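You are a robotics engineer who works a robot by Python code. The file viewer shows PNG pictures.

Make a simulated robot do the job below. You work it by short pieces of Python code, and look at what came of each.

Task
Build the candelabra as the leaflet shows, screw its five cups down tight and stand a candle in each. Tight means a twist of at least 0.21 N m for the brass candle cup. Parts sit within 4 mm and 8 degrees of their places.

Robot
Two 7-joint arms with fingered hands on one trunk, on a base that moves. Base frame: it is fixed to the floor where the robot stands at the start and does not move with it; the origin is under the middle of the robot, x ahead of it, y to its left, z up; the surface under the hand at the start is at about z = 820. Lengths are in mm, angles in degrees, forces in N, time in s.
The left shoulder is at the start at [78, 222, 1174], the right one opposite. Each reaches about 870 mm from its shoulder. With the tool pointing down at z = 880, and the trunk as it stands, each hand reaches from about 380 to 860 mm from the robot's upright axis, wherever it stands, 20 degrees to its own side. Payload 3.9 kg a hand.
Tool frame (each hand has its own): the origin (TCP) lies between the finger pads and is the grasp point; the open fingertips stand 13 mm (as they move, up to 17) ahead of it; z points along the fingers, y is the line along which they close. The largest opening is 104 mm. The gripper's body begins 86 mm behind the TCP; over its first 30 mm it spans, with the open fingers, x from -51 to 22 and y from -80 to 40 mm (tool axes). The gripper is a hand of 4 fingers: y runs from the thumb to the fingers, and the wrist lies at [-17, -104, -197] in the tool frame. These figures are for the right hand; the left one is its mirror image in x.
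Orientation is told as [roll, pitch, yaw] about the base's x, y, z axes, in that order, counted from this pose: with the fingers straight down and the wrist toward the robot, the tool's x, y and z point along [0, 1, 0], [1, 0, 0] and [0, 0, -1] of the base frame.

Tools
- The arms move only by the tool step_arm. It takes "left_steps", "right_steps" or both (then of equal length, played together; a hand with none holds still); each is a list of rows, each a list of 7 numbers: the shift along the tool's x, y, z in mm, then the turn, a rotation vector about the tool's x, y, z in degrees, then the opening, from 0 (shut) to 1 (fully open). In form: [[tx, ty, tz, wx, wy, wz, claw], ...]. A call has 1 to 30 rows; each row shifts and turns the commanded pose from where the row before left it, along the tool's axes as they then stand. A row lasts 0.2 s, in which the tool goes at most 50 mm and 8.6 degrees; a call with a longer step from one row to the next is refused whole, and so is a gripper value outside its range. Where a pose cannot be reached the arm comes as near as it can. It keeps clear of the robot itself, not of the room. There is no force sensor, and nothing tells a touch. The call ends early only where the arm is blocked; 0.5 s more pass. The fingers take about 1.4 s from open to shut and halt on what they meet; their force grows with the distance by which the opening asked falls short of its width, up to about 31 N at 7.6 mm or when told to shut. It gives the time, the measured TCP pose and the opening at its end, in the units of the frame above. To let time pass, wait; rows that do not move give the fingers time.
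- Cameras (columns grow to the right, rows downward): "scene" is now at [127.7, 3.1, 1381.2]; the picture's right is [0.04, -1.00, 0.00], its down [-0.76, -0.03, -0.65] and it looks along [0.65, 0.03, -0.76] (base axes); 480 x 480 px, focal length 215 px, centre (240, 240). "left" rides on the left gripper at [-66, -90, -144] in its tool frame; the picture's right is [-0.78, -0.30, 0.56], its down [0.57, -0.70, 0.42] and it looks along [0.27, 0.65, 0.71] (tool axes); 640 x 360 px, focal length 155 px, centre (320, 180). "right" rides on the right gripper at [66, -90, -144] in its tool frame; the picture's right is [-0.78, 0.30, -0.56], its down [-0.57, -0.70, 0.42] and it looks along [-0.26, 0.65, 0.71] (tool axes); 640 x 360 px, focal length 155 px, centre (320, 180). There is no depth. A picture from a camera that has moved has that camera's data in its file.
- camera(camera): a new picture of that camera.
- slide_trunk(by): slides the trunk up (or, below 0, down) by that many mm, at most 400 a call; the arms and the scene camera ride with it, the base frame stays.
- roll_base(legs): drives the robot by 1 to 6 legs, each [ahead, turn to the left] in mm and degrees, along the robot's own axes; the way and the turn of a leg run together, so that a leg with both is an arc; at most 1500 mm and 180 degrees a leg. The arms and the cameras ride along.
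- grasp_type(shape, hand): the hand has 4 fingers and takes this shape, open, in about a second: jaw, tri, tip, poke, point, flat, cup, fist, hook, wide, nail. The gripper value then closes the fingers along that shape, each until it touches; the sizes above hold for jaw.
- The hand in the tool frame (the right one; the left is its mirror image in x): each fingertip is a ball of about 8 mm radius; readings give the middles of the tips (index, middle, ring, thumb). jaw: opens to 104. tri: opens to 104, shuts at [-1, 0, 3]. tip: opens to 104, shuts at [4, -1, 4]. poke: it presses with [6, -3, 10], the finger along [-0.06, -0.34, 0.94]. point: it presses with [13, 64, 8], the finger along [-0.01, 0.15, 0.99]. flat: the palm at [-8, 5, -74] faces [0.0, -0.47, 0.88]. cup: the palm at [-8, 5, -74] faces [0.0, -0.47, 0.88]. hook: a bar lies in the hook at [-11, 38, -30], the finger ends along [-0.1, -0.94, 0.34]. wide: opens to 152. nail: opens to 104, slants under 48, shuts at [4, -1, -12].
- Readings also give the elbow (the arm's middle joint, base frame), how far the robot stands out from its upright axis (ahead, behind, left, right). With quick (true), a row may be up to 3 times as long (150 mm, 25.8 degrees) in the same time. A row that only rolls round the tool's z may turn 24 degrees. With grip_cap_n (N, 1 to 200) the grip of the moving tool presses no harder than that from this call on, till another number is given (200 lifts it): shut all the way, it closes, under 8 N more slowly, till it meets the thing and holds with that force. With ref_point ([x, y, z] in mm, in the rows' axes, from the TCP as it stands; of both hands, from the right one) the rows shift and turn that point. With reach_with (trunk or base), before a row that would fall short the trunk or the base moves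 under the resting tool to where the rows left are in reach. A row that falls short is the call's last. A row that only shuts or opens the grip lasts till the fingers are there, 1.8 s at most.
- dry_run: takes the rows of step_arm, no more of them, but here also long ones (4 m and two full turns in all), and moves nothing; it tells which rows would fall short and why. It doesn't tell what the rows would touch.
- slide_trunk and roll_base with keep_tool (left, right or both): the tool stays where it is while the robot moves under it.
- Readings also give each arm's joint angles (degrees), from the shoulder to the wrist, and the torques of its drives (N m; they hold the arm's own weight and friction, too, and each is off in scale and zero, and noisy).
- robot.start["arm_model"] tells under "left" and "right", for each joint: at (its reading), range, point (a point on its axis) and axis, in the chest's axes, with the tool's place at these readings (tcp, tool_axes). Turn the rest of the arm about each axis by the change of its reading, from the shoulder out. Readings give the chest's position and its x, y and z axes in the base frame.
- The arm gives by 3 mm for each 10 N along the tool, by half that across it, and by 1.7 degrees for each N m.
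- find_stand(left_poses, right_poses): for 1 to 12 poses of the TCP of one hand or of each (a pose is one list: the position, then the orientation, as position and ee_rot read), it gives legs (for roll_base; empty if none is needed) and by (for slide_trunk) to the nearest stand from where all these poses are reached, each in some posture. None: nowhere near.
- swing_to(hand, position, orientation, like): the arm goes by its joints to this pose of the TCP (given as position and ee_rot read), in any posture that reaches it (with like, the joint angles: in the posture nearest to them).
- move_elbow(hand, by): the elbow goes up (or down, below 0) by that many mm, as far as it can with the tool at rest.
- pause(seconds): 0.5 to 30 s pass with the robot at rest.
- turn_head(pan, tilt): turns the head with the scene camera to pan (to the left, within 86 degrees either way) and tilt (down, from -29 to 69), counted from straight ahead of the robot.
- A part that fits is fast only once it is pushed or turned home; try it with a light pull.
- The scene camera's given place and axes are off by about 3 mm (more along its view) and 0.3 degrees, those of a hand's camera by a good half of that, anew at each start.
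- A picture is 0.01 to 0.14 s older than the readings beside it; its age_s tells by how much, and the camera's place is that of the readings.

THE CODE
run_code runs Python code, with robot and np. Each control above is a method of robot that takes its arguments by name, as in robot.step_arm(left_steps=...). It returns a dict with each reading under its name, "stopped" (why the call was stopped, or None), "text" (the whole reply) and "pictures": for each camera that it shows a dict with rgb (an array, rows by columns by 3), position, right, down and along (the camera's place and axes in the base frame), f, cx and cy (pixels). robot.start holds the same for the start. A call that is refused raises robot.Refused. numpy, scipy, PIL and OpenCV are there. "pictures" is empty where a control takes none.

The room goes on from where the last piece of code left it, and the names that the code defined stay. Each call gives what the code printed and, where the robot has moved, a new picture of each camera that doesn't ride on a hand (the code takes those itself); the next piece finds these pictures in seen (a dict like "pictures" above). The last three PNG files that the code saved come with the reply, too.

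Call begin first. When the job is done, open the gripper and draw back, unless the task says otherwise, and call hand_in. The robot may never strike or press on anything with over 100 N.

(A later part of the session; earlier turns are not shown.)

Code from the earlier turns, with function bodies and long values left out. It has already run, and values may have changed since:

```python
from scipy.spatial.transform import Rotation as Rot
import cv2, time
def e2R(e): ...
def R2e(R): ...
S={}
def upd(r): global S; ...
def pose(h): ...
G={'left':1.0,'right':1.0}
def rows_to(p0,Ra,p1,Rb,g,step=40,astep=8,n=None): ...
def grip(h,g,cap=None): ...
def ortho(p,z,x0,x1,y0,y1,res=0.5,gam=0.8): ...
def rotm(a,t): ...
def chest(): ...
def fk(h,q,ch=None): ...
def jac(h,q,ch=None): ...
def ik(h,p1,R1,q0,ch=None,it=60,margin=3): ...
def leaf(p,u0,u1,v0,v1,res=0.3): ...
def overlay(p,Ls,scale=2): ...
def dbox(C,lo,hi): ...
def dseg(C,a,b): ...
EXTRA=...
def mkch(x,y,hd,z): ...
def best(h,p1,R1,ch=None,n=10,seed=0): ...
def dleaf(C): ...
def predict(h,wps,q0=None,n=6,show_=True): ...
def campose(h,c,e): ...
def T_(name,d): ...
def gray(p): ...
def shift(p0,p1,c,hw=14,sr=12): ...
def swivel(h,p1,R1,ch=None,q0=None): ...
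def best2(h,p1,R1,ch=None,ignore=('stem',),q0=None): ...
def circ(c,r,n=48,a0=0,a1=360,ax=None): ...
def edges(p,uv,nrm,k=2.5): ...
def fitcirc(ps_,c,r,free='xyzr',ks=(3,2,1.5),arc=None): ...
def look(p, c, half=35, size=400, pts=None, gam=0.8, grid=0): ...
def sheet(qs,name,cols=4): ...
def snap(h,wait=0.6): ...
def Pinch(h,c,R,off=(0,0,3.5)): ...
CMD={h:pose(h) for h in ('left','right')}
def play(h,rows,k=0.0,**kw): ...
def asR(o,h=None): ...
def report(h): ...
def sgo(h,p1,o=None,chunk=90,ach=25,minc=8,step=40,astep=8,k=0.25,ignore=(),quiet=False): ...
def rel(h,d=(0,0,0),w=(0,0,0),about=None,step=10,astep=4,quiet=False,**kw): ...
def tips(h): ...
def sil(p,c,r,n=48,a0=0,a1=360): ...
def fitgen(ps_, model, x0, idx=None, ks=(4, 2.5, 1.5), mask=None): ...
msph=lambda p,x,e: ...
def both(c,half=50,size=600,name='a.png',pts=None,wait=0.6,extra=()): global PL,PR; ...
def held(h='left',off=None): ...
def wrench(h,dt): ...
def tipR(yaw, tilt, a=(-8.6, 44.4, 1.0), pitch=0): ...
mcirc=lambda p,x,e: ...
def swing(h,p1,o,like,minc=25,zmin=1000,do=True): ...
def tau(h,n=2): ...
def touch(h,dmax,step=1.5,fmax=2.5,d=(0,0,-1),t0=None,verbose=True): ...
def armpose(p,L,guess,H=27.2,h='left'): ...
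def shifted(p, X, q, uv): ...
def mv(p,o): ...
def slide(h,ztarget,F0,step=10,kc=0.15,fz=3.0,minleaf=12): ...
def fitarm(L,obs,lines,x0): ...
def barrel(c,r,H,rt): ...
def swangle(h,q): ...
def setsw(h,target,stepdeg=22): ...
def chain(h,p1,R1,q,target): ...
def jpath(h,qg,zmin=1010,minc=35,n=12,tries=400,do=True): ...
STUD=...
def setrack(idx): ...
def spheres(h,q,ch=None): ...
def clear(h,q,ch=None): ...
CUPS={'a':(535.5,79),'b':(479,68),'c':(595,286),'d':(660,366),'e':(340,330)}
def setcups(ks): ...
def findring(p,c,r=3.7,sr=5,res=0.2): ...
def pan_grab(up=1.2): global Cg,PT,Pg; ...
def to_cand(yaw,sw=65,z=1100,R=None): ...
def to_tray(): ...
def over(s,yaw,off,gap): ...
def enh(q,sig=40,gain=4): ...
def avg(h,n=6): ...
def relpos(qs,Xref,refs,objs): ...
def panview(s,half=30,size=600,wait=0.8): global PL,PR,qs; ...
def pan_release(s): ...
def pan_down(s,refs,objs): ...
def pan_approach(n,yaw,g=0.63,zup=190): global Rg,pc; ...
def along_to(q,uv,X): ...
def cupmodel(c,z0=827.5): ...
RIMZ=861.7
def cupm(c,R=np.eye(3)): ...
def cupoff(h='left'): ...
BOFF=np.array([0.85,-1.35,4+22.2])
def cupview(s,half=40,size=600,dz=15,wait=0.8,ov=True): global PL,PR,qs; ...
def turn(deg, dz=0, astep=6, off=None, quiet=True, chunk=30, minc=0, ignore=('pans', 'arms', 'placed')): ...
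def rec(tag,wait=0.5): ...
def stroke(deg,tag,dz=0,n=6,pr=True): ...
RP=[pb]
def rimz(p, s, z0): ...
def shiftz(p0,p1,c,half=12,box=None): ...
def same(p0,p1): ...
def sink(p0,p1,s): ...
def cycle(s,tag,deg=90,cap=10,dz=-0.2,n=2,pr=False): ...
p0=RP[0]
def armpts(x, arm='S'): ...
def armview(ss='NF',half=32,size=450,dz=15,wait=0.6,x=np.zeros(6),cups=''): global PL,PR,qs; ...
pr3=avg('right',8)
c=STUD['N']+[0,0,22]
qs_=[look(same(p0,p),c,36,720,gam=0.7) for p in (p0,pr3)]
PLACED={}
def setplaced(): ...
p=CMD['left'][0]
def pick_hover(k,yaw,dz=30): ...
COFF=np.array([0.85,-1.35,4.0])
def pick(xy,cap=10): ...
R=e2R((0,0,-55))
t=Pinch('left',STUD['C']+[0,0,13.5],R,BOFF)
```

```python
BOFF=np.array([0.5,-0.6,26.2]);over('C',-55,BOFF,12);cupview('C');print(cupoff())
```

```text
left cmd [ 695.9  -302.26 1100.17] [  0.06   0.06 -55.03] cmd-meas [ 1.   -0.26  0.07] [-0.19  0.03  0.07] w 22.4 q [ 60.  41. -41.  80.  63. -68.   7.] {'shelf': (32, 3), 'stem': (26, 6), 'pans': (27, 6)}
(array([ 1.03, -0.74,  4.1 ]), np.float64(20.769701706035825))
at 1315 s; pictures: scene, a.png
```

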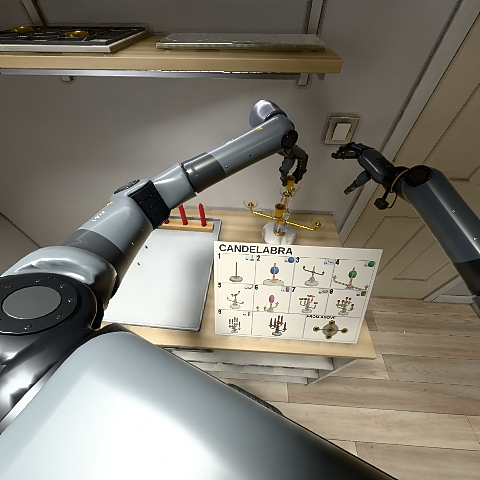

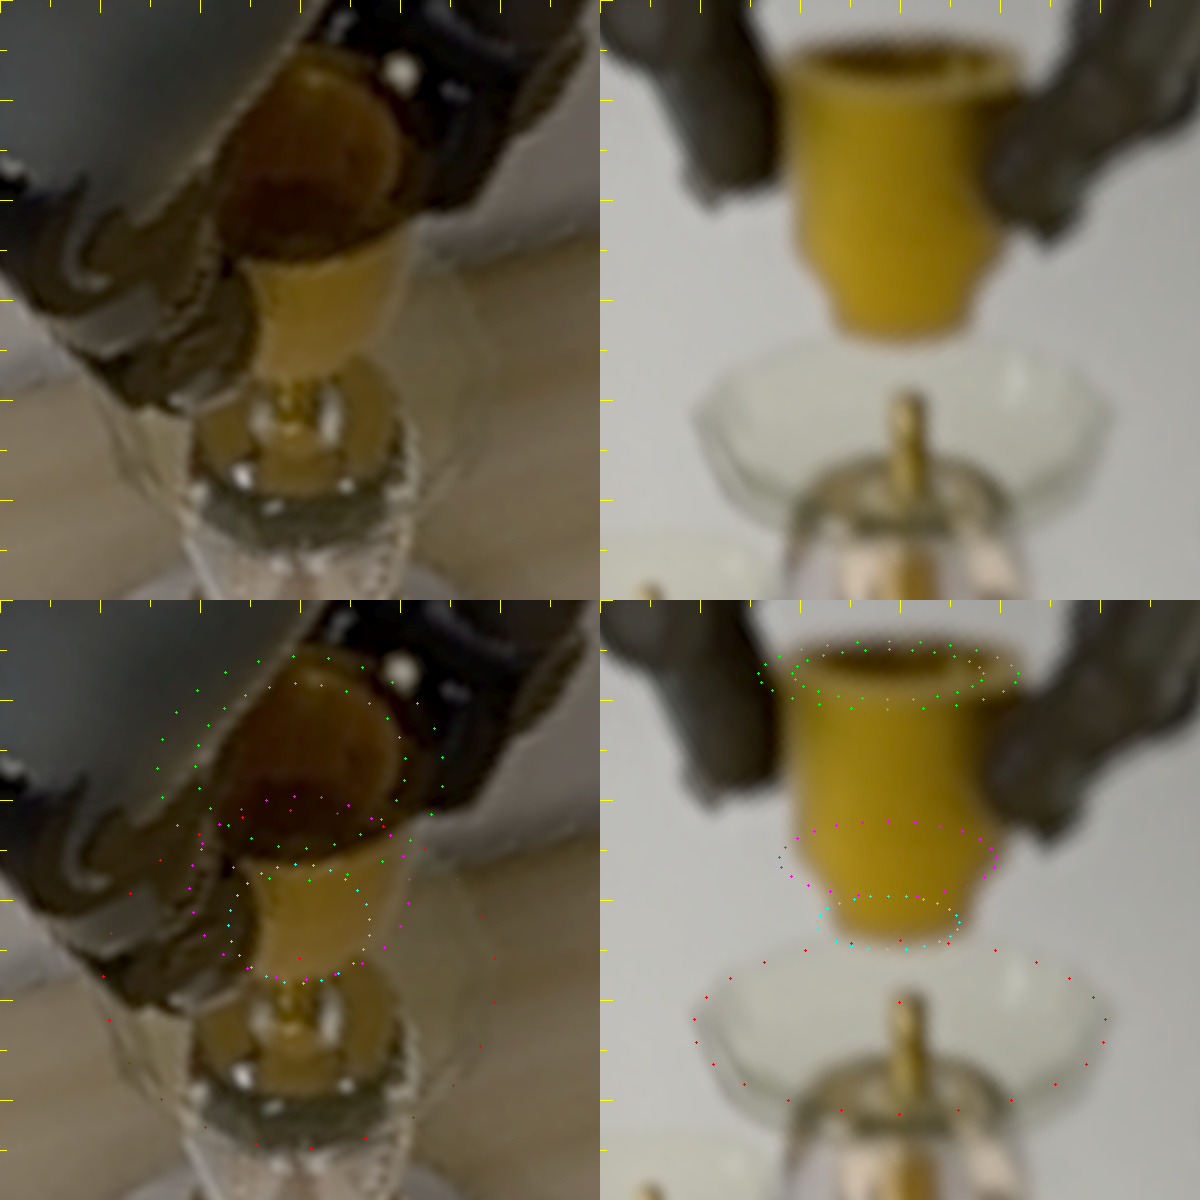

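```python
def sync(k=0.5):
    p,R=CMD['left'];pm,Rm=pose('left');CMD['left']=(p+k*(pm-p),Rot.from_rotvec(k*Rot.from_matrix(Rm@R.T).as_rotvec()).as_matrix()@R)
rel('left',(1.4,0.4,-5),step=4,quiet=True);turn(62);rel('left',(0,0,-4),step=4)
zt=STUD['C'][2]+13.5+BOFF[2];print('TCP z when cup bottom at stud tip',zt)
hit,t0=touch('left',12,step=1.0,fmax=2.5)
print(hit,S['left_fingertips'],held(off=BOFF));cupview('C',dz=8)
```

```text
left cmd [ 698.06 -301.5  1091.17] [0.06 0.06 6.97] cmd-meas [-0.24 -1.9   0.17] [-0.3  -0.38 -0.13] w 21.6 q [ 62.  31. -49.  78.  30. -91.  74.] {'shelf': (31, 3), 'stem': (17, 6), 'pans': (17, 6)}
TCP z when cup bottom at stud tip 1088.2
  z 1090.2 1090.4 F [-0.14 -0.26  0.12]
  z 1089.2 1089.9 F [0.06 0.03 0.49]
  z 1088.2 1089.9 F [-0.32  0.22  3.3 ]
True [[-8.9, 17.5, 4.5], [11.5, 17.2, 4.7], [30.1, -3.6, -64.0], [0.4, -21.5, 3.1]] [ 697.54 -300.42 1063.71]
at 1326 s; pictures: scene, a.png
```

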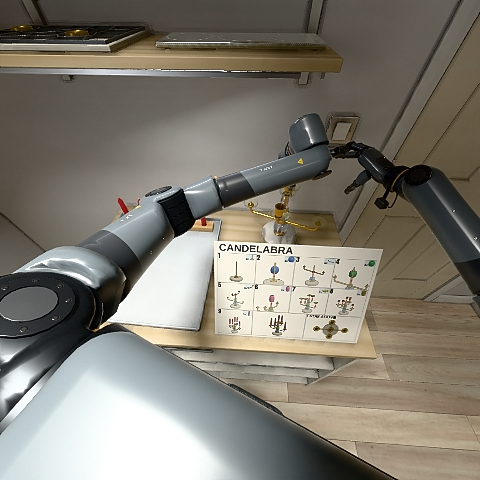

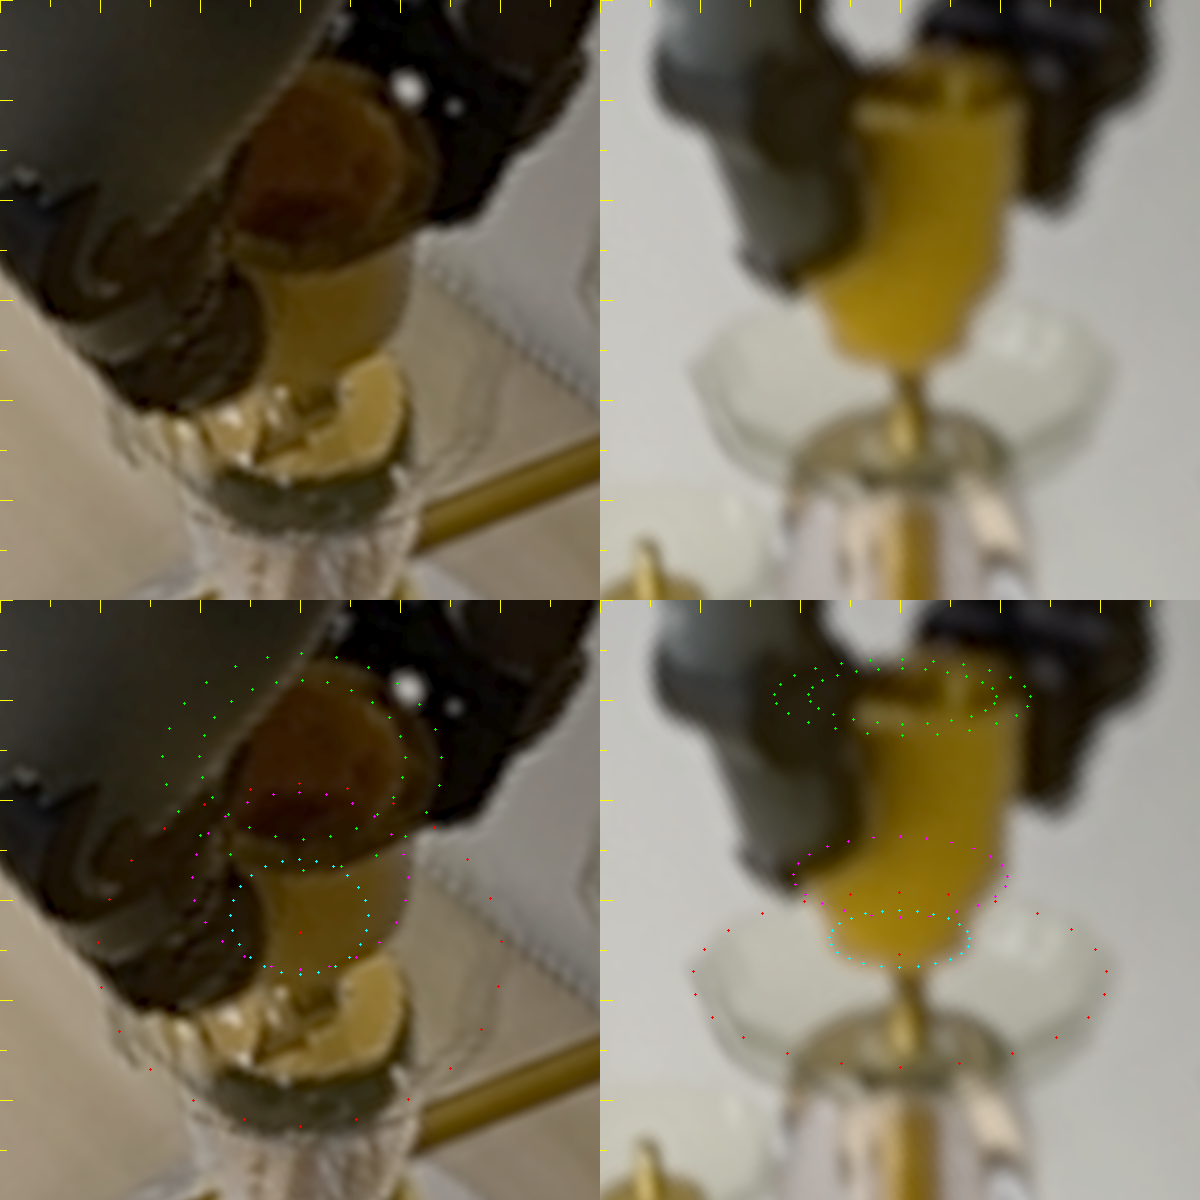

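```python
rel('left',(0,0,2.5),quiet=True);rel('left',(0.2,-1.5,0))
hit,t0=touch('left',12,step=1.0,fmax=2.5)
print(hit,S['left_fingertips'],held(off=BOFF));cupview('C',dz=8)
```

```text
left cmd [ 698.26 -303.   1090.67] [0.06 0.06 6.97] cmd-meas [-1.54  0.5  -0.43] [-0.3  -0.38  0.07] w 21.6 q [ 63.  31. -49.  77.  30. -91.  74.] {'shelf': (30, 3), 'stem': (18, 6), 'pans': (18, 6)}
  z 1089.7 1089.3 F [ 0.06  0.02 -0.07]
  z 1088.7 1088.5 F [-0.15 -0.1   0.1 ]
  z 1087.7 1088.2 F [-0.13 -0.26  0.16]
  z 1086.7 1087.0 F [ 0.04 -0.59  0.07]
  z 1085.7 1085.8 F [-0.36 -0.37 -0.19]
  z 1084.7 1084.2 F [-0.09 -0.66  0.02]
  z 1083.7 1083.1 F [ 0.5  -1.02 -0.65]
  z 1082.7 1082.9 F [-0.45 -1.82  1.2 ]
  z 1081.7 1082.7 F [-0.27 -0.14  3.52]
True [[-8.2, 17.4, 3.9], [11.5, 17.2, 4.7], [30.1, -3.6, -64.0], [-0.2, -21.9, 3.7]] [ 698.61 -301.99 1056.5 ]
at 1343 s; pictures: scene, a.png
```

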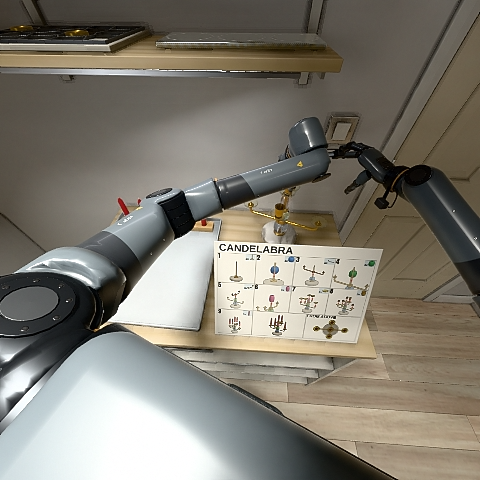

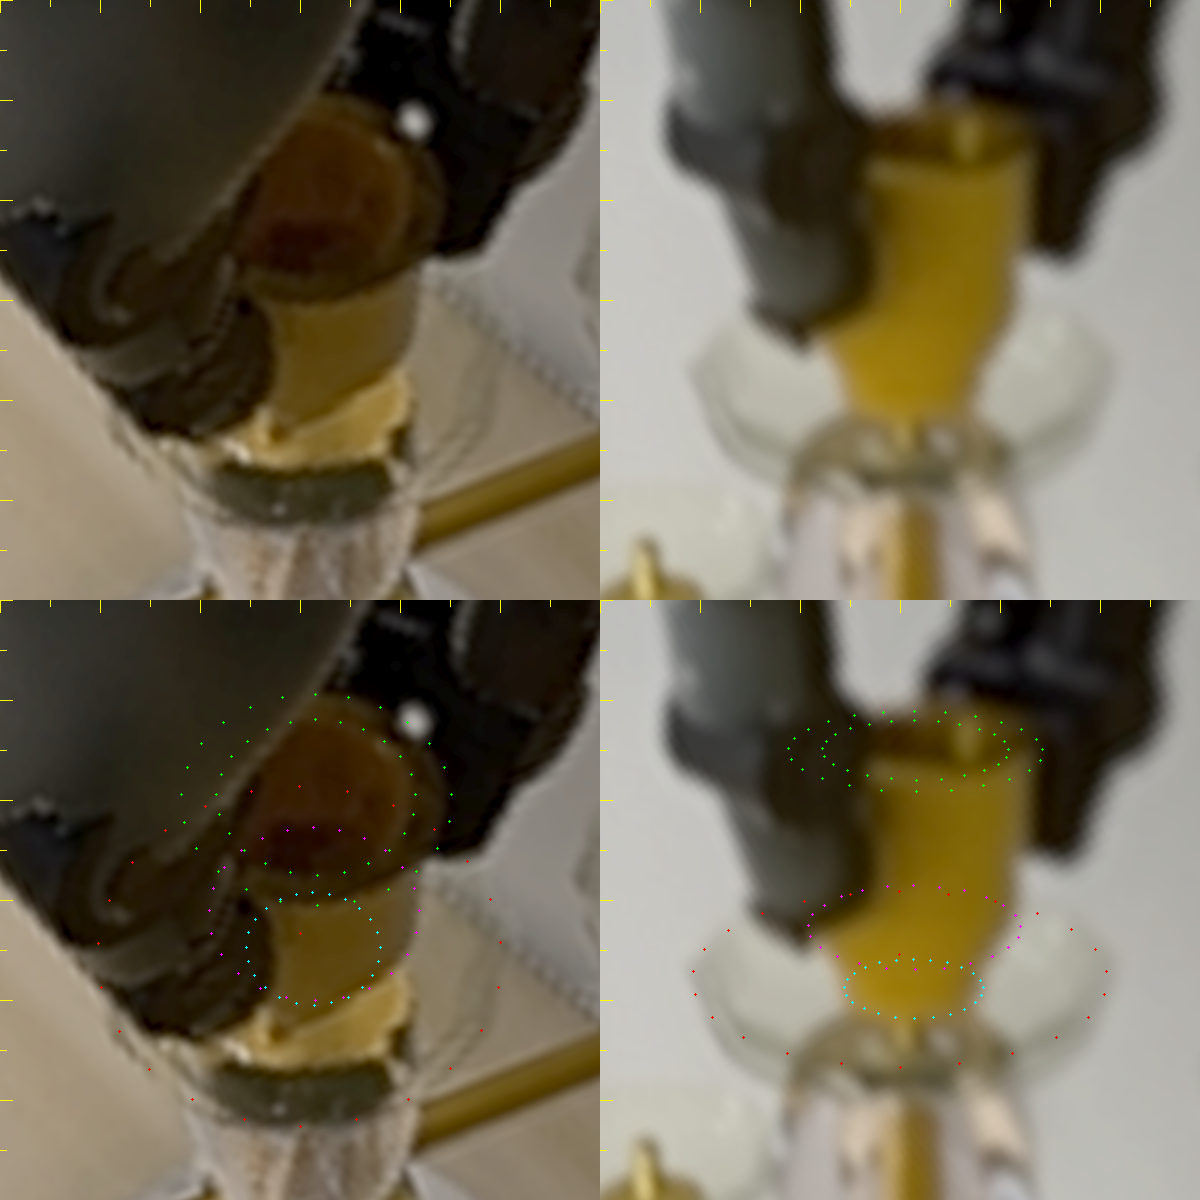

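```python
class Job: pass
def at(J,yaw,z=None):
    R=e2R((0,0,yaw));o=R@np.array([J.off[0],J.off[1],0]);return np.array([J.ax[0]-o[0],J.ax[1]-o[1],J.z if z is None else z]),R
def arc(J,y1,n=1,astep=7,k=0.3):
    h='left';y0=R2e(CMD[h][1])[2]
    for i in range(1,n+1):
        p1,R1=at(J,y0+(y1-y0)*i/n);p,R=CMD[h]
        q,ok=ik(h,p1,R1,np.array(S[h+'_joint angles'],float),margin=0.5);cl=clear(h,q);bad={k_:v for k_,v in cl.items() if v[0]<10 and k_ not in ('pans','arms','placed','stem')}
        if bad or not ok: print('HALT',ok,bad,q.round(0));raise RuntimeError('halt')
        r=play(h,rows_to(p,R,p1,R1,G[h],10,astep),k=k)
        if r.get('stopped'): raise RuntimeError('short')
def setg(g,cap=None):
    G['left']=g;play('left',[[0,0,0,0,0,0,g]],**({} if cap is None else {'grip_cap_n':cap}))
def cupw():
    c,r=cupoff();p,R=pose('left');return (p+R@c)[:2],c[:2],r
def cyc(J,cap=10,closed=False,n=2,back=True,dz=-0.25):
    if not closed: setg(0.0,cap)
    o=[rec(J.s,0)];e=[cupw()];J.z+=dz
    for i in range(1,n+1):
        arc(J,J.y0+(J.y1-J.y0)*i/n);o.append(rec(J.s,0.5 if i==n else 0));e.append(cupw())
    J.n+=1;J.log.append(o);J.est.append(e)
    if back:
        setg(J.open);arc(J,J.y0,2,astep=8.4,k=0.4);upd(robot.pause(seconds=0.5));J.pics.append(avg('right',5))
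        try: sk=J.meas(J)
        except Exception as ex: sk='no fit'
    else: sk=''
    print(J.s,J.n,'t7',[float(round(d['tau'][6],2)) for d in o],'end',o[-1]['tau'][:6].round(2).tolist(),'ax',[x[0].round(1).tolist() for x in e],'r',round(e[-1][2],1),'sw',round(swangle('left',o[-1]['q'])),sk)
    return o
def newjob(s,y0,y1,z,ax=None,open_=0.42):
    J=Job();J.s=s;J.y0=y0;J.y1=y1;J.z=z;J.ax=np.array(STUD[s][:2] if ax is None else ax,float);J.off=np.array([0.7,-1.0]);J.open=open_;J.n=0;J.log=[];J.est=[];J.pics=[]
    def meas(J):
        p0=J.pics[0];p1=same(p0,J.pics[-1]);S_=STUD[J.s]+[1,-0.5,0]
        return dict(cup=shiftz(p0,p1,S_+[0,0,J.zc],J.hc)[:2],base=shiftz(p0,p1,S_+[0,0,J.zb],J.hb)[:2],foot=shiftz(p0,p1,np.array([696.4,-301.6,880]),25)[:2])
    J.meas=meas;J.zc=38;J.hc=11;J.zb=-16;J.hb=10
    return J
JC=newjob('C',7,-85,1082.0,ax=(697.3,-301.8))
cyc(JC,closed=True,n=3)
for i in range(3): cyc(JC)
c=STUD['C']+[0,0,15]
sheet([look(same(JC.pics[0],p),c,45,450,gam=0.7) for p in JC.pics],'a.png',4)
```

```text
C 1 t7 [0.0, -0.04, -0.04, 0.0] end [20.75, 4.81, 6.68, 4.35, -0.1, 0.51] ax [[698.1, -301.2], [696.3, -300.5], [697.0, -302.0], [699.1, -301.4]] r 20.2 sw 59 {'cup': (0.0, 0.0), 'base': (-0.0, -0.0), 'foot': (-0.0, -0.0)}
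C 2 t7 [0.03, -0.03, 0.0] end [24.02, 5.08, 8.82, 5.26, -0.1, 1.26] ax [[696.8, -302.1], [698.5, -302.0], [699.2, -302.2]] r 20.8 sw 60 {'cup': (-0.05, 0.27), 'base': (0.2, 0.13), 'foot': (0.14, 0.13)}
C 3 t7 [0.03, -0.02, 0.14] end [23.07, 5.0, 8.59, 5.6, 0.11, 0.8] ax [[695.5, -301.0], [697.5, -302.9], [698.4, -301.8]] r 20.4 sw 62 {'cup': (-0.11, 0.46), 'base': (0.03, 0.04), 'foot': (0.08, 0.01)}
C 4 t7 [0.04, 0.05, 0.04] end [21.25, 4.59, 7.23, 4.53, 0.2, 0.09] ax [[697.7, -302.8], [697.0, -302.8], [696.2, -301.9]] r 20.1 sw 63 {'cup': (-0.53, 0.8), 'base': (0.14, 0.21), 'foot': (0.12, 0.15)}
at 1386 s; pictures: scene, a.png
```

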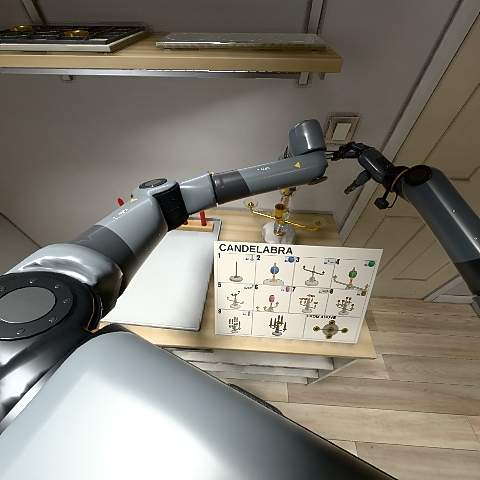

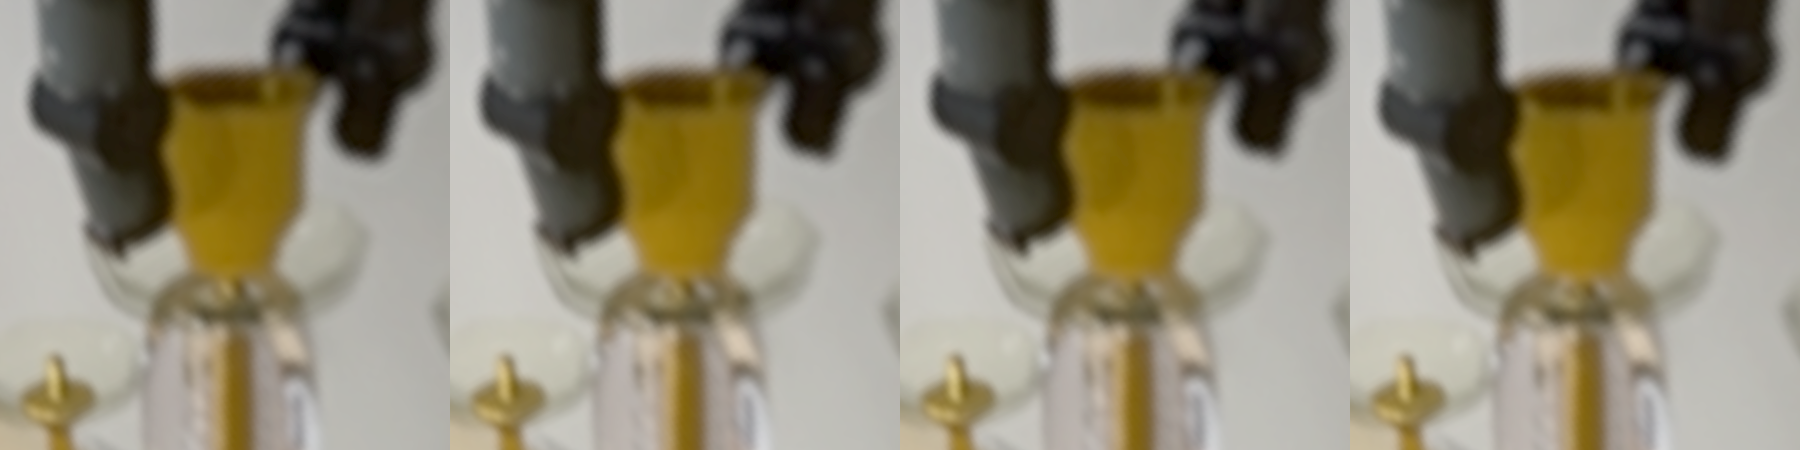

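```python
SIG=np.array([0.2,0.15,0.15,0.12,0.04,0.04,0.025])
def wr6(dt,q,off=(0.7,-1,4)):
    J=jac('left',q)[0].copy();p,R=fk('left',q)[:2];r=R@np.array(off,float)
    J[:3]=J[:3]+np.cross(J[3:].T,r).T;J[:3]/=1000
    A=J.T/SIG[:,None];W=np.linalg.lstsq(A,dt/SIG,rcond=None)[0]
    return W,np.sqrt(np.diag(np.linalg.inv(A.T@A)))   # wrench that the hand puts on the cup
for d in JC.log[-1]: print(round(d['yaw']),wr6(np.zeros(7),d['q'])[1].round(3).tolist())
for i in range(6):
    o=cyc(JC)
    if o[-1]['tau'][6]<-0.07: break
sheet([look(same(JC.pics[0],p),np.array([690,-298,1010.]),110,700,gam=0.7) for p in (JC.pics[0],JC.pics[-1])],'a.png',2)
```

```text
7 [0.692, 0.699, 0.299, 0.148, 0.137, 0.08]
-39 [0.735, 0.612, 0.3, 0.136, 0.152, 0.052]
-85 [1.225, 0.647, 0.273, 0.143, 0.248, 0.14]
C 5 t7 [-0.08, 0.02, 0.08] end [22.28, 6.02, 8.35, 4.67, -0.09, 0.45] ax [[696.7, -299.8], [698.7, -300.0], [698.3, -302.3]] r 20.2 sw 65 {'cup': (0.19, 0.94), 'base': (-0.11, -0.04), 'foot': (-0.09, -0.1)}
C 6 t7 [0.05, 0.02, 0.03] end [23.27, 6.82, 8.84, 3.71, -0.44, 0.84] ax [[695.8, -301.5], [696.5, -301.9], [697.9, -302.0]] r 20.8 sw 68 {'cup': (-0.1, 1.12), 'base': (0.13, 0.07), 'foot': (0.11, 0.02)}
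C 7 t7 [0.04, -0.03, 0.11] end [21.27, 5.32, 7.79, 4.21, 0.03, 0.38] ax [[696.0, -300.4], [695.4, -301.5], [697.1, -301.9]] r 20.4 sw 68 {'cup': (-0.38, 1.41), 'base': (0.03, 0.23), 'foot': (0.06, 0.09)}
C 8 t7 [0.02, 0.01, 0.1] end [20.44, 5.88, 7.77, 3.62, -0.11, 0.1] ax [[697.7, -300.8], [698.2, -301.0], [696.9, -301.3]] r 20.2 sw 69 {'cup': (-0.4, 1.54), 'base': (-0.01, 0.13), 'foot': (0.02, 0.06)}
C 9 t7 [0.02, -0.02, 0.12] end [22.26, 5.25, 8.49, 3.74, 0.05, 0.49] ax [[697.1, -303.0], [696.5, -302.8], [697.2, -301.9]] r 20.9 sw 72 {'cup': (0.24, 1.8), 'base': (-0.1, 0.14), 'foot': (-0.06, -0.07)}
C 10 t7 [0.04, 0.0, 0.09] end [21.41, 5.41, 7.71, 3.72, -0.01, 0.26] ax [[697.1, -300.8], [697.1, -301.0], [698.1, -301.3]] r 20.0 sw 73 {'cup': (0.31, 2.13), 'base': (0.09, 0.16), 'foot': (0.1, 0.14)}
at 1451 s; pictures: scene, a.png
```

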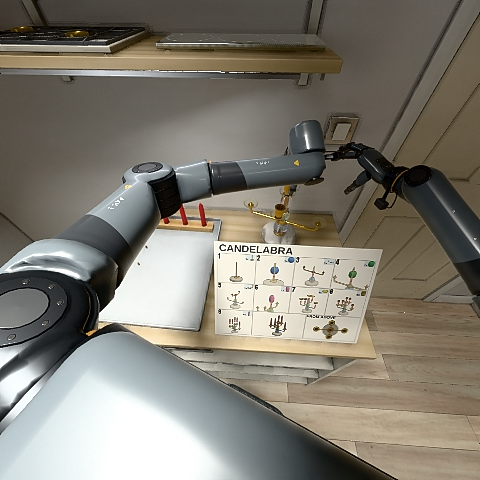

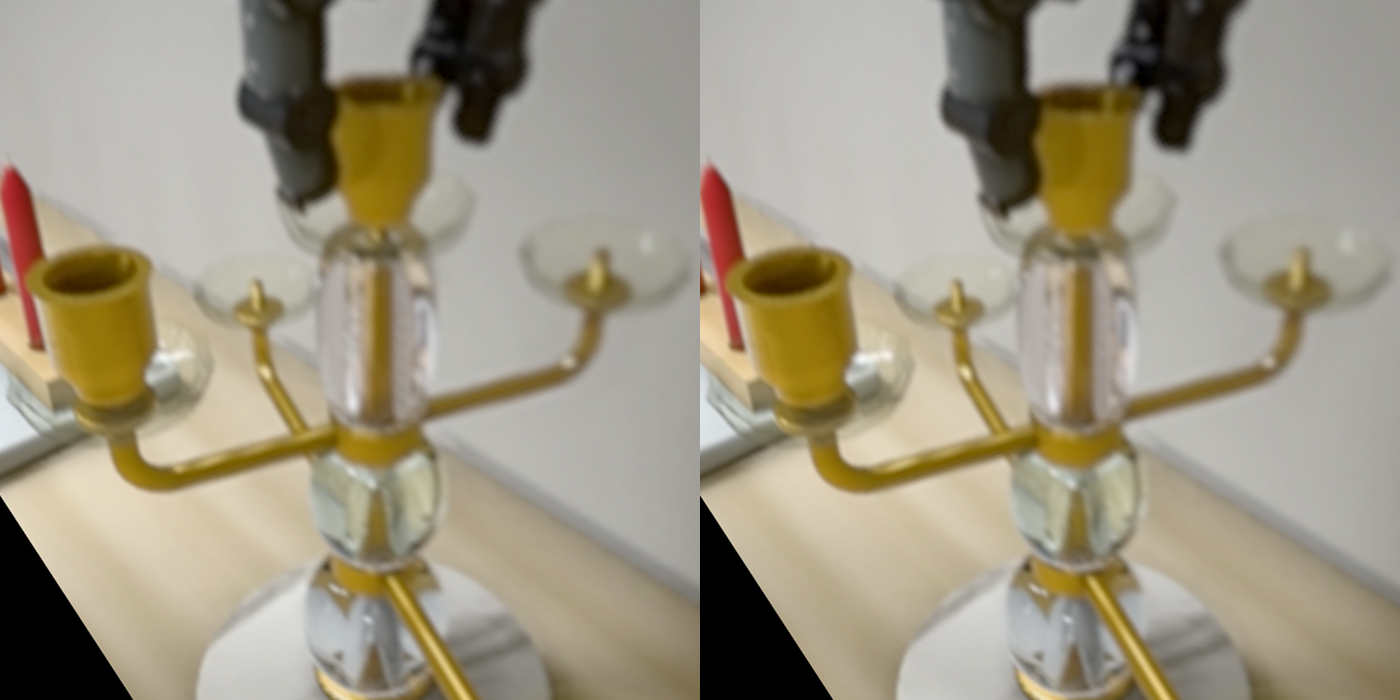

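```python
def reelbow(J,sw,up=26):
    p,R=at(J,J.y0,J.z+up);sgo('left',p,R,step=10,minc=0,quiet=True,ignore=('pans','arms','placed','stem'));setsw('left',sw)
    sgo('left',p,R,step=10,minc=0,quiet=True,k=0.6,ignore=('pans','arms','placed','stem'))
    for z in (J.z+up*0.5,J.z):
        p,R=at(J,J.y0,z);sgo('left',p,R,step=8,minc=0,k=0.5,quiet=z!=J.z,ignore=('pans','arms','placed','stem'))
reelbow(JC,54)
for i in range(5):
    o=cyc(JC)
    if o[-1]['tau'][6]<-0.06: break
sheet([look(same(JC.pics[0],p),np.array([690,-298,1010.]),110,700,gam=0.7) for p in (JC.pics[0],JC.pics[-1])],'a.png',2)
```

```text
swivel 52.6 [ 62.  29. -46.  77.  28. -93.  72.]
left cmd [ 697.64 -302.39 1079.35] [-0.1   0.05  6.95] cmd-meas [0.74 0.01 0.15] [ 0.11 -0.04  0.05] w 42.3 q [ 60.  29. -47.  77.  26. -91.  73.] {'stem': (15, 6), 'pans': (10, 6)}
C 11 t7 [-0.01, 0.02, -0.04] end [21.83, 6.93, 7.98, 4.63, -0.67, 0.79] ax [[697.8, -301.4], [697.6, -300.4], [698.8, -302.2]] r 20.3 sw 56 {'cup': (-0.4, 2.22), 'base': (0.01, 0.06), 'foot': (0.05, 0.09)}
C 12 t7 [-0.03, 0.0, 0.02] end [21.37, 5.99, 7.74, 4.81, -0.34, 0.65] ax [[698.3, -301.2], [697.6, -298.8], [700.8, -301.0]] r 20.4 sw 58 {'cup': (-0.46, 2.53), 'base': (0.22, 0.24), 'foot': (0.15, 0.1)}
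C 13 t7 [0.04, 0.04, 0.12] end [22.79, 6.02, 8.02, 5.48, -0.05, 0.54] ax [[697.1, -300.6], [697.1, -301.7], [697.6, -302.4]] r 20.2 sw 59 {'cup': (-0.67, 2.74), 'base': (0.04, 0.08), 'foot': (0.05, 0.04)}
C 14 t7 [0.05, -0.01, 0.1] end [22.75, 5.25, 8.1, 5.08, 0.16, 0.3] ax [[696.7, -301.9], [696.8, -301.8], [698.0, -302.5]] r 20.7 sw 60 {'cup': (-0.47, 3.0), 'base': (0.07, 0.1), 'foot': (0.06, 0.05)}
C 15 t7 [0.04, -0.01, 0.06] end [22.51, 6.36, 8.28, 4.74, -0.22, 0.75] ax [[695.9, -299.9], [698.0, -300.2], [697.5, -301.6]] r 21.0 sw 62 {'cup': (-0.1, 3.38), 'base': (0.33, 0.16), 'foot': (0.2, 0.18)}
at 1509 s; pictures: scene, a.png
```

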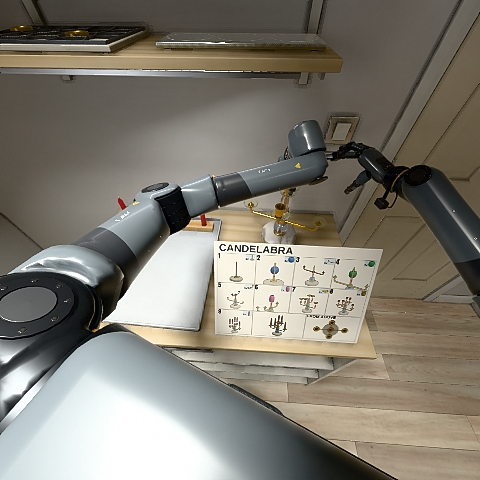

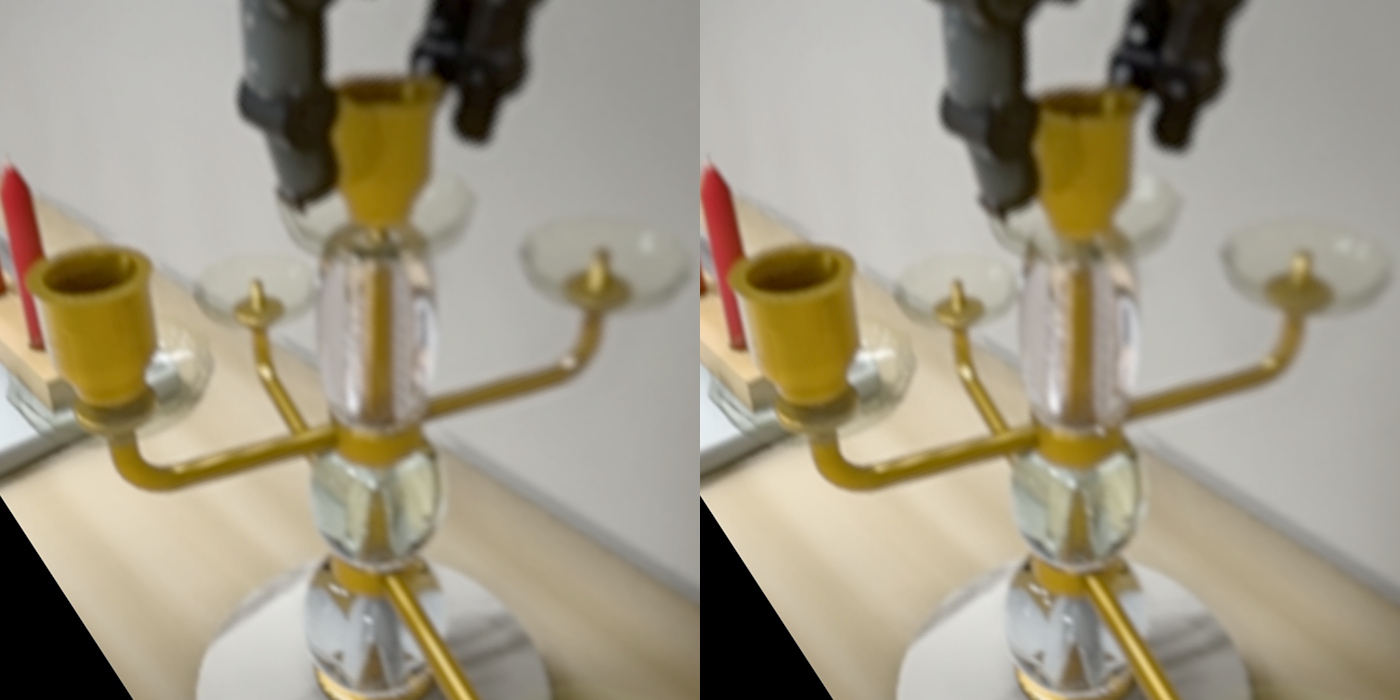

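```python
def marks(p0,p1,ks='NFLR'):
    p1=same(p0,p1);out={}
    for s in ks:
        try: out[s]=shiftz(p0,p1,STUD[s]+[1.5,-0.5,-8],16)[:2]
        except Exception: out[s]=None
    return out
def fine(J,ya,yb,stepdeg=12,cap=10,lim=0.2,watch='NF',mlim=1.5,closed=False,dz=0.0):
    # baseline with open fingers along the same arc is taken from a linear gravity model: here just log
    if not closed:
        arc(J,ya,2,astep=8,k=0.4);t_open=tau('left',2);setg(0.0,cap)
    p0=snap('right',0.5);n=int(round(abs(yb-ya)/stepdeg));o=[]
    for i in range(1,n+1):
        J.z+=dz/n;arc(J,ya+(yb-ya)*i/n,astep=4,k=0.2);t=tau('left',2);d=rec(J.s+'f',0);d['tau']=t;o.append(d);m=marks(p0,avg('right',2),watch)
        print(round(d['yaw']),t.round(2).tolist(),d['tips'][[0,1,3]].tolist(),m)
        if t[6]<-lim or max(np.abs(v).max() for v in m.values() if v is not None)>mlim: print('stop');break
    return o
o=fine(JC,7,-77,lim=0.14,dz=-0.2)
```

```text
-5 [20.6, 4.49, 9.18, 3.3, -1.3, 0.43, 0.0] [[-8.3, 17.6, 4.6], [10.8, 16.4, 3.9], [-0.5, -22.3, 2.5]] {'N': (0.24, 0.05), 'F': (0.24, 0.42)}
-17 [20.91, 4.68, 9.93, 3.94, -1.22, 0.73, 0.06] [[-8.3, 17.6, 4.6], [10.8, 16.4, 3.9], [1.0, -21.9, 2.9]] {'N': (0.17, 0.03), 'F': (0.28, 0.49)}
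-29 [20.47, 4.08, 9.64, 3.9, -0.83, 0.8, 0.04] [[-8.7, 18.6, 4.0], [10.7, 17.4, 4.2], [0.1, -21.0, 2.9]] {'N': (0.11, -0.04), 'F': (0.41, 0.63)}
-41 [20.99, 3.88, 9.73, 4.66, -0.59, 0.97, 0.11] [[-7.8, 17.9, 3.5], [10.7, 17.4, 4.2], [0.1, -21.0, 2.9]] {'N': (0.05, -0.03), 'F': (0.53, 0.75)}
-53 [20.44, 3.37, 9.14, 4.78, -0.23, 0.9, 0.12] [[-7.8, 17.9, 3.5], [10.7, 17.4, 4.2], [0.1, -21.0, 2.9]] {'N': (0.27, 0.05), 'F': (0.73, 0.6)}
-65 [21.4, 3.28, 9.2, 5.52, 0.1, 0.8, 0.14] [[-7.9, 17.0, 4.1], [10.7, 17.4, 4.2], [0.6, -22.2, 3.5]] {'N': (-0.09, -0.09), 'F': (0.51, 0.65)}
-77 [22.62, 3.92, 8.88, 5.28, 0.16, 0.76, 0.11] [[-7.9, 17.0, 4.1], [11.0, 15.4, 4.2], [1.3, -22.1, 3.2]] {'N': (0.11, -0.02), 'F': (0.73, 0.75)}
at 1528 s; pictures: scene
```

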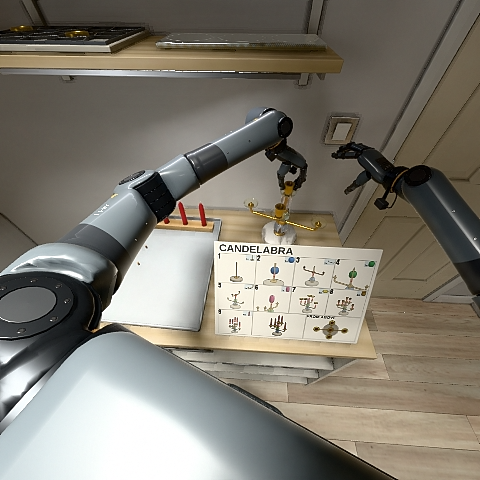

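```python
FREE=[]
def recfree(n=2):
    t=tau('left',n);q=np.array(S['left_joint angles'],float);FREE.append((q,t,n));return q,t
last_f=o
setg(0.42)
B1=[];B2=[]
for y in range(-77,8,12): arc(JC,y,astep=6,k=0.3);B1.append(recfree(3))
for y in range(-5,-78,-12): arc(JC,y,astep=6,k=0.3);B2.append(recfree(3))
B1=B1[:-1][::-1]
for d,(q1,t1),(q2,t2) in zip(last_f,B1,B2):
    print(round(d['yaw']),'hyst',(t2-t1).round(2).tolist(),'W',wr6(d['tau']-t2,d['q'])[0].round(2).tolist())
print(wr6(np.zeros(7),last_f[3]['q'])[1])
```

```text
-5 hyst [0.09, -0.61, 0.1, -0.23, -0.02, -0.03, 0.01] W [0.6, -0.39, -0.29, -0.03, -0.06, -0.06]
-17 hyst [0.01, -0.34, -0.11, 0.12, -0.02, -0.04, 0.02] W [-1.39, 0.83, 0.77, -0.45, -0.3, -0.17]
-29 hyst [-0.09, -0.43, -0.12, 0.02, 0.01, -0.02, -0.0] W [-0.81, -1.18, 0.19, -0.08, -0.01, -0.08]
-41 hyst [0.16, -0.2, 0.26, -0.36, 0.02, 0.02, -0.01] W [-4.48, -0.37, 0.45, -0.36, -0.58, 0.1]
-53 hyst [-0.03, 0.13, 0.11, -0.15, 0.0, -0.0, 0.02] W [-4.44, -1.85, -1.04, -0.17, -0.57, 0.19]
-65 hyst [-0.32, 0.31, -0.11, -0.13, 0.0, -0.02, 0.03] W [-5.55, -2.43, 0.52, 0.02, -0.56, 0.25]
-77 hyst [-0.01, 0.28, 0.06, -0.16, 0.01, 0.01, 0.03] W [-1.52, -3.5, 1.01, 0.29, 0.03, -0.06]
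[0.74 0.61 0.3  0.14 0.15 0.05]
at 1565 s; pictures: scene
```

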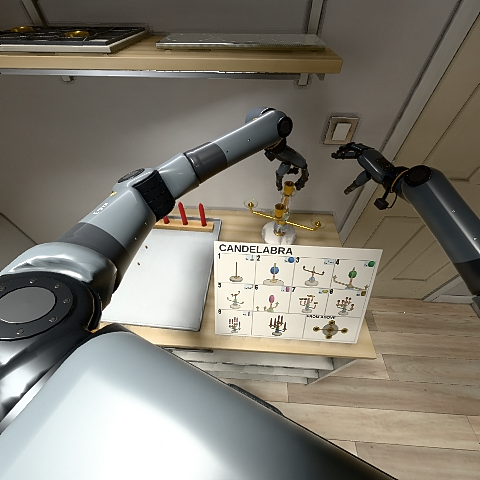

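```python
SIG=np.array([0.3,0.4,0.25,0.25,0.035,0.035,0.018]);PRI=np.array([5,5,5,0.08,0.08,1.0])
def wr6(dt,q,off=(0.7,-1,4)):
    J=jac('left',q)[0].copy();p,R=fk('left',q)[:2];r=R@np.array(off,float)
    J[:3]=J[:3]+np.cross(J[3:].T,r).T;J[:3]/=1000
    A=J.T/SIG[:,None];H=A.T@A+np.diag(PRI**-2.);W=np.linalg.solve(H,A.T@(dt/SIG))
    return W,np.sqrt(np.diag(np.linalg.inv(H)))
for d,(q1,t1),(q2,t2) in zip(last_f,B1,B2):
    W,sd=wr6(d['tau']-t2,d['q']);print(round(d['yaw']),'W',W.round(2).tolist(),sd[5].round(3),'null',wr6(t1-t2,d['q'])[0].round(2).tolist())
for q,t in B2: print(q.round(0),t.round(2).tolist())
```

```text
-5 W [0.81, -0.56, -0.23, 0.01, -0.01, -0.05] 0.043 null [0.03, 0.06, -0.08, -0.03, -0.0, -0.04]
-17 W [0.35, -1.17, 0.74, -0.03, -0.0, -0.04] 0.042 null [0.29, 0.05, -0.08, -0.03, 0.03, -0.05]
-29 W [-0.66, -1.48, 0.15, -0.02, 0.01, -0.06] 0.042 null [0.1, 0.14, 0.19, -0.03, 0.02, -0.02]
-41 W [-1.78, -2.16, 0.6, 0.01, -0.05, 0.02] 0.042 null [-0.18, -0.06, -0.12, 0.02, -0.05, 0.04]
-53 W [-1.94, -2.83, -0.89, 0.04, -0.06, 0.01] 0.044 null [-0.06, -0.11, -0.04, 0.02, -0.02, -0.01]
-65 W [-3.17, -2.71, 0.63, 0.07, -0.07, 0.0] 0.045 null [-0.11, -0.09, 0.38, 0.02, -0.01, -0.04]
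-77 W [-1.91, -2.43, 1.05, 0.06, -0.03, -0.05] 0.047 null [-0.02, -0.15, -0.07, 0.03, -0.02, -0.03]
[ 62.  37. -54.  82.  36. -81.  68.] [20.45, 4.5, 9.28, 3.3, -1.23, 0.25, 0.02]
[ 61.  40. -53.  84.  40. -75.  57.] [20.35, 4.82, 9.41, 3.32, -1.17, 0.37, 0.01]
[ 60.  42. -52.  84.  47. -69.  43.] [20.12, 5.11, 9.57, 3.18, -1.07, 0.49, 0.02]
[ 60.  43. -50.  83.  55. -64.  29.] [20.47, 5.39, 9.75, 3.01, -0.97, 0.6, 0.0]
[ 61.  44. -49.  81.  65. -62.  12.] [20.66, 5.77, 9.77, 3.11, -0.83, 0.65, 0.02]
[ 62.  43. -47.  76.  75. -62.  -6.] [20.77, 6.14, 9.33, 3.29, -0.66, 0.64, 0.02]
[ 65.  40. -45.  68.  84. -66. -24.] [21.43, 6.28, 8.68, 3.76, -0.45, 0.57, 0.04]
at 1565 s; pictures: none, as the robot has not moved
```

```python
def basepass(J,ys,n=2):
    J.by=[];J.bt=[]
    for y in ys: arc(J,y,astep=7,k=0.3);q,t=recfree(n);J.by.append(y);J.bt.append(t)
    i=np.argsort(J.by);J.by=np.array(J.by)[i];J.bt=np.array(J.bt)[i]
def base(J,y):
    deg=min(3,len(J.by)-2) if len(J.by)>3 else 1
    return np.array([np.polyval(np.polyfit(J.by,J.bt[:,j],deg),y) for j in range(7)])
JC.by=np.arange(-5,-78,-12)[::-1];JC.bt=np.array([t for q,t in B2])[::-1]
def fine(J,ya,yb,stepdeg=12,cap=10,lim=0.15,watch='NF',mlim=1.5,closed=False,dz=0.0,kf=0.15):
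    if not closed:
        arc(J,ya,2,astep=8,k=0.4);setg(0.0,cap)
    p0=snap('right',0.5);n=int(round(abs(yb-ya)/stepdeg));o=[];ax0=J.ax.copy();z0=J.z
    for i in range(1,n+1):
        J.z+=dz/n;y=ya+(yb-ya)*i/n;arc(J,y,astep=4,k=0.0);t=tau('left',2);d=rec(J.s+'f',0);d['tau']=t;o.append(d);m=marks(p0,avg('right',2),watch)
        W=wr6(t-base(J,y),d['q'])[0];d['W']=W
        print(round(d['yaw']),'F',W[:3].round(1).tolist(),'Mz',W[5].round(2),d['tips'][[0,1,3],:2].tolist(),m)
        J.ax=J.ax-kf*W[:2];J.z-=0.1*W[2]
        if W[5]<-lim or max([np.abs(v).max() for v in m.values() if v is not None]+[0])>mlim: print('stop');d['stop']=True;break
    J.axc=J.ax.copy();J.zc_=J.z;J.ax=ax0;J.z=z0+dz;J.n+=1
    return o
o=fine(JC,7,-77,dz=-0.2)
if not o[-1].get('stop'):
    setg(0.42);o=fine(JC,7,-77,dz=-0.2)
```

```text
-5 F [0.6, -0.2, -0.8] Mz -0.04 [[-8.3, 18.2], [10.0, 17.1], [-0.7, -21.3]] {'N': (0.03, -0.03), 'F': (0.12, 0.05)}
-17 F [0.9, -0.6, -0.2] Mz -0.05 [[-8.3, 18.2], [11.5, 17.2], [-0.8, -21.1]] {'N': (0.08, 0.03), 'F': (0.2, 0.21)}
-29 F [-1.2, -0.4, 1.4] Mz -0.06 [[-8.3, 18.2], [11.5, 17.2], [0.2, -21.4]] {'N': (-0.37, -0.13), 'F': (0.11, 0.26)}
-41 F [-0.8, -0.9, -0.4] Mz -0.06 [[-8.3, 18.2], [11.5, 17.2], [-0.4, -21.3]] {'N': (-0.08, -0.02), 'F': (0.46, 0.47)}
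-53 F [-1.4, -0.8, -0.5] Mz -0.11 [[-8.3, 18.2], [11.4, 16.6], [1.0, -21.2]] {'N': (-0.18, -0.1), 'F': (0.57, 0.39)}
-65 F [0.5, -0.2, -0.4] Mz -0.02 [[-8.3, 18.2], [11.5, 17.0], [-0.8, -20.7]] {'N': (0.15, -0.1), 'F': (0.6, 0.38)}
-77 F [0.5, 0.4, 0.4] Mz -0.15 [[-8.3, 18.2], [11.0, 15.6], [0.4, -20.1]] {'N': (-0.0, -0.19), 'F': (0.59, 0.24)}
-5 F [2.9, 0.6, 0.2] Mz -0.1 [[-8.1, 17.4], [10.7, 17.2], [0.3, -21.2]] {'N': (0.33, 0.03), 'F': (0.14, 0.25)}
-17 F [0.9, 0.2, 0.2] Mz -0.15 [[-8.1, 17.4], [10.7, 17.2], [0.3, -21.2]] {'N': (0.18, 0.06), 'F': (0.33, 0.29)}
-29 F [1.3, -0.4, 1.6] Mz -0.16 [[-8.1, 17.4], [11.3, 16.3], [0.3, -21.2]] {'N': (0.05, -0.03), 'F': (0.36, 0.31)}
stop
at 1598 s; pictures: scene
```

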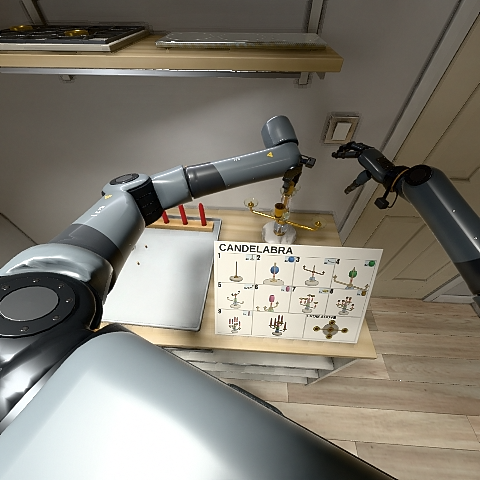

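```python
setg(0.0,20);upd(robot.pause(seconds=0.5));print(S['left_fingertips'])
o=fine(JC,-29,-59,stepdeg=5,closed=True,lim=0.33,watch='NFL')
```

```text
[[-8.1, 17.4, 3.6], [11.1, 17.3, 3.9], [29.7, -5.4, -64.7], [1.0, -19.8, 3.7]]
-34 F [3.6, -0.0, 1.1] Mz -0.21 [[-8.1, 17.4], [11.1, 17.3], [-0.9, -20.8]] {'N': (0.37, 0.07), 'F': (0.33, 0.4), 'L': (0.34, 0.19)}
-39 F [1.8, -0.2, 0.1] Mz -0.21 [[-8.1, 17.4], [11.1, 17.3], [0.0, -20.5]] {'N': (0.11, -0.05), 'F': (0.19, 0.27), 'L': (0.18, 0.0)}
-44 F [1.1, -0.1, -0.4] Mz -0.23 [[-8.1, 17.4], [11.1, 17.3], [0.0, -20.5]] {'N': (0.06, -0.12), 'F': (0.22, 0.3), 'L': (0.16, -0.06)}
-49 F [-1.3, -0.1, -0.8] Mz -0.25 [[-8.1, 17.4], [11.1, 17.3], [0.0, -20.5]] {'N': (-0.27, -0.22), 'F': (0.15, 0.09), 'L': (-0.06, -0.14)}
-54 F [0.8, -0.2, -0.7] Mz -0.2 [[-8.1, 17.4], [11.1, 17.3], [0.0, -20.5]] {'N': (0.05, -0.18), 'F': (0.4, 0.45), 'L': (0.17, -0.07)}
-59 F [-1.4, -1.6, -0.7] Mz -0.27 [[-8.1, 17.4], [11.1, 17.3], [0.0, -20.5]] {'N': (-0.09, -0.03), 'F': (0.69, 0.27), 'L': (0.26, 0.04)}
at 1610 s; pictures: scene
```

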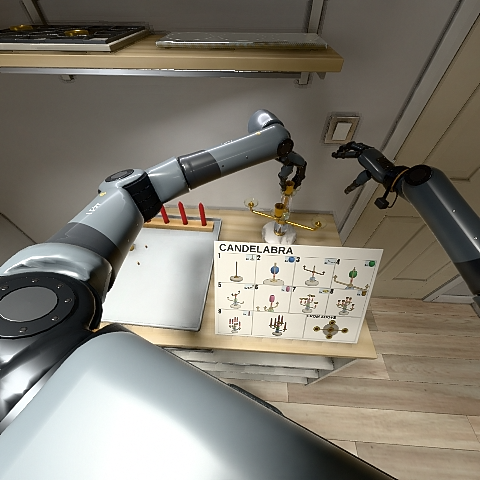

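```python
setg(0.42);tz=tau('left',4);print('open check',wr6(tz-base(JC,-59),np.array(S['left_joint angles'],float))[0].round(2))
o=fine(JC,0,-72,stepdeg=6,cap=24,lim=0.36,watch='NFL')
```

```text
open check [ 0.33 -0.03 -0.11 -0.01  0.02 -0.01]
-6 F [1.5, -2.4, 1.0] Mz -0.15 [[-8.1, 17.6], [11.2, 16.0], [0.2, -21.2]] {'N': (-0.02, 0.22), 'F': (0.39, 0.08), 'L': (0.3, 0.2)}
-12 F [-0.3, -2.6, -0.2] Mz -0.25 [[-8.1, 18.9], [10.5, 15.1], [-0.8, -19.6]] {'N': (-0.16, 0.1), 'F': (0.45, -0.01), 'L': (0.27, 0.09)}
-18 F [-0.8, -2.5, 0.1] Mz -0.21 [[-8.1, 18.9], [10.5, 15.1], [-1.4, -20.4]] {'N': (-0.13, 0.07), 'F': (0.37, 0.06), 'L': (0.25, 0.06)}
-24 F [-0.9, -2.0, -0.0] Mz -0.29 [[-8.1, 18.9], [10.5, 15.1], [-1.9, -20.6]] {'N': (-0.2, -0.03), 'F': (0.38, 0.06), 'L': (0.27, -0.06)}
-30 F [0.7, -2.8, -0.5] Mz -0.3 [[-8.1, 18.9], [10.5, 15.1], [-0.3, -19.8]] {'N': (0.11, 0.08), 'F': (0.75, 0.22), 'L': (0.7, 0.17)}
-36 F [-2.2, -2.3, -0.5] Mz -0.28 [[-8.1, 18.9], [10.6, 13.8], [7.1, -17.7]] {'N': (-0.45, -0.04), 'F': (0.53, 0.27), 'L': (0.12, -0.02)}
-42 F [-4.8, -2.9, 0.6] Mz -0.12 [[-9.2, 18.6], [10.5, 13.1], [2.0, -17.5]] {'N': (-0.79, 0.03), 'F': (0.53, -0.03), 'L': (-0.19, -0.21)}
-48 F [-4.1, -3.5, 0.3] Mz -0.06 [[-9.1, 20.1], [10.1, 12.1], [0.1, -19.1]] {'N': (-0.68, 0.28), 'F': (1.34, 0.61), 'L': (0.49, -0.2)}
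-54 F [-4.2, -2.1, 0.6] Mz -0.08 [[-9.1, 20.1], [10.6, 11.6], [-1.8, -18.5]] {'N': (-0.78, -0.32), 'F': (4.13, 2.85), 'L': (5.79, 0.32)}
stop
at 1634 s; pictures: scene
```

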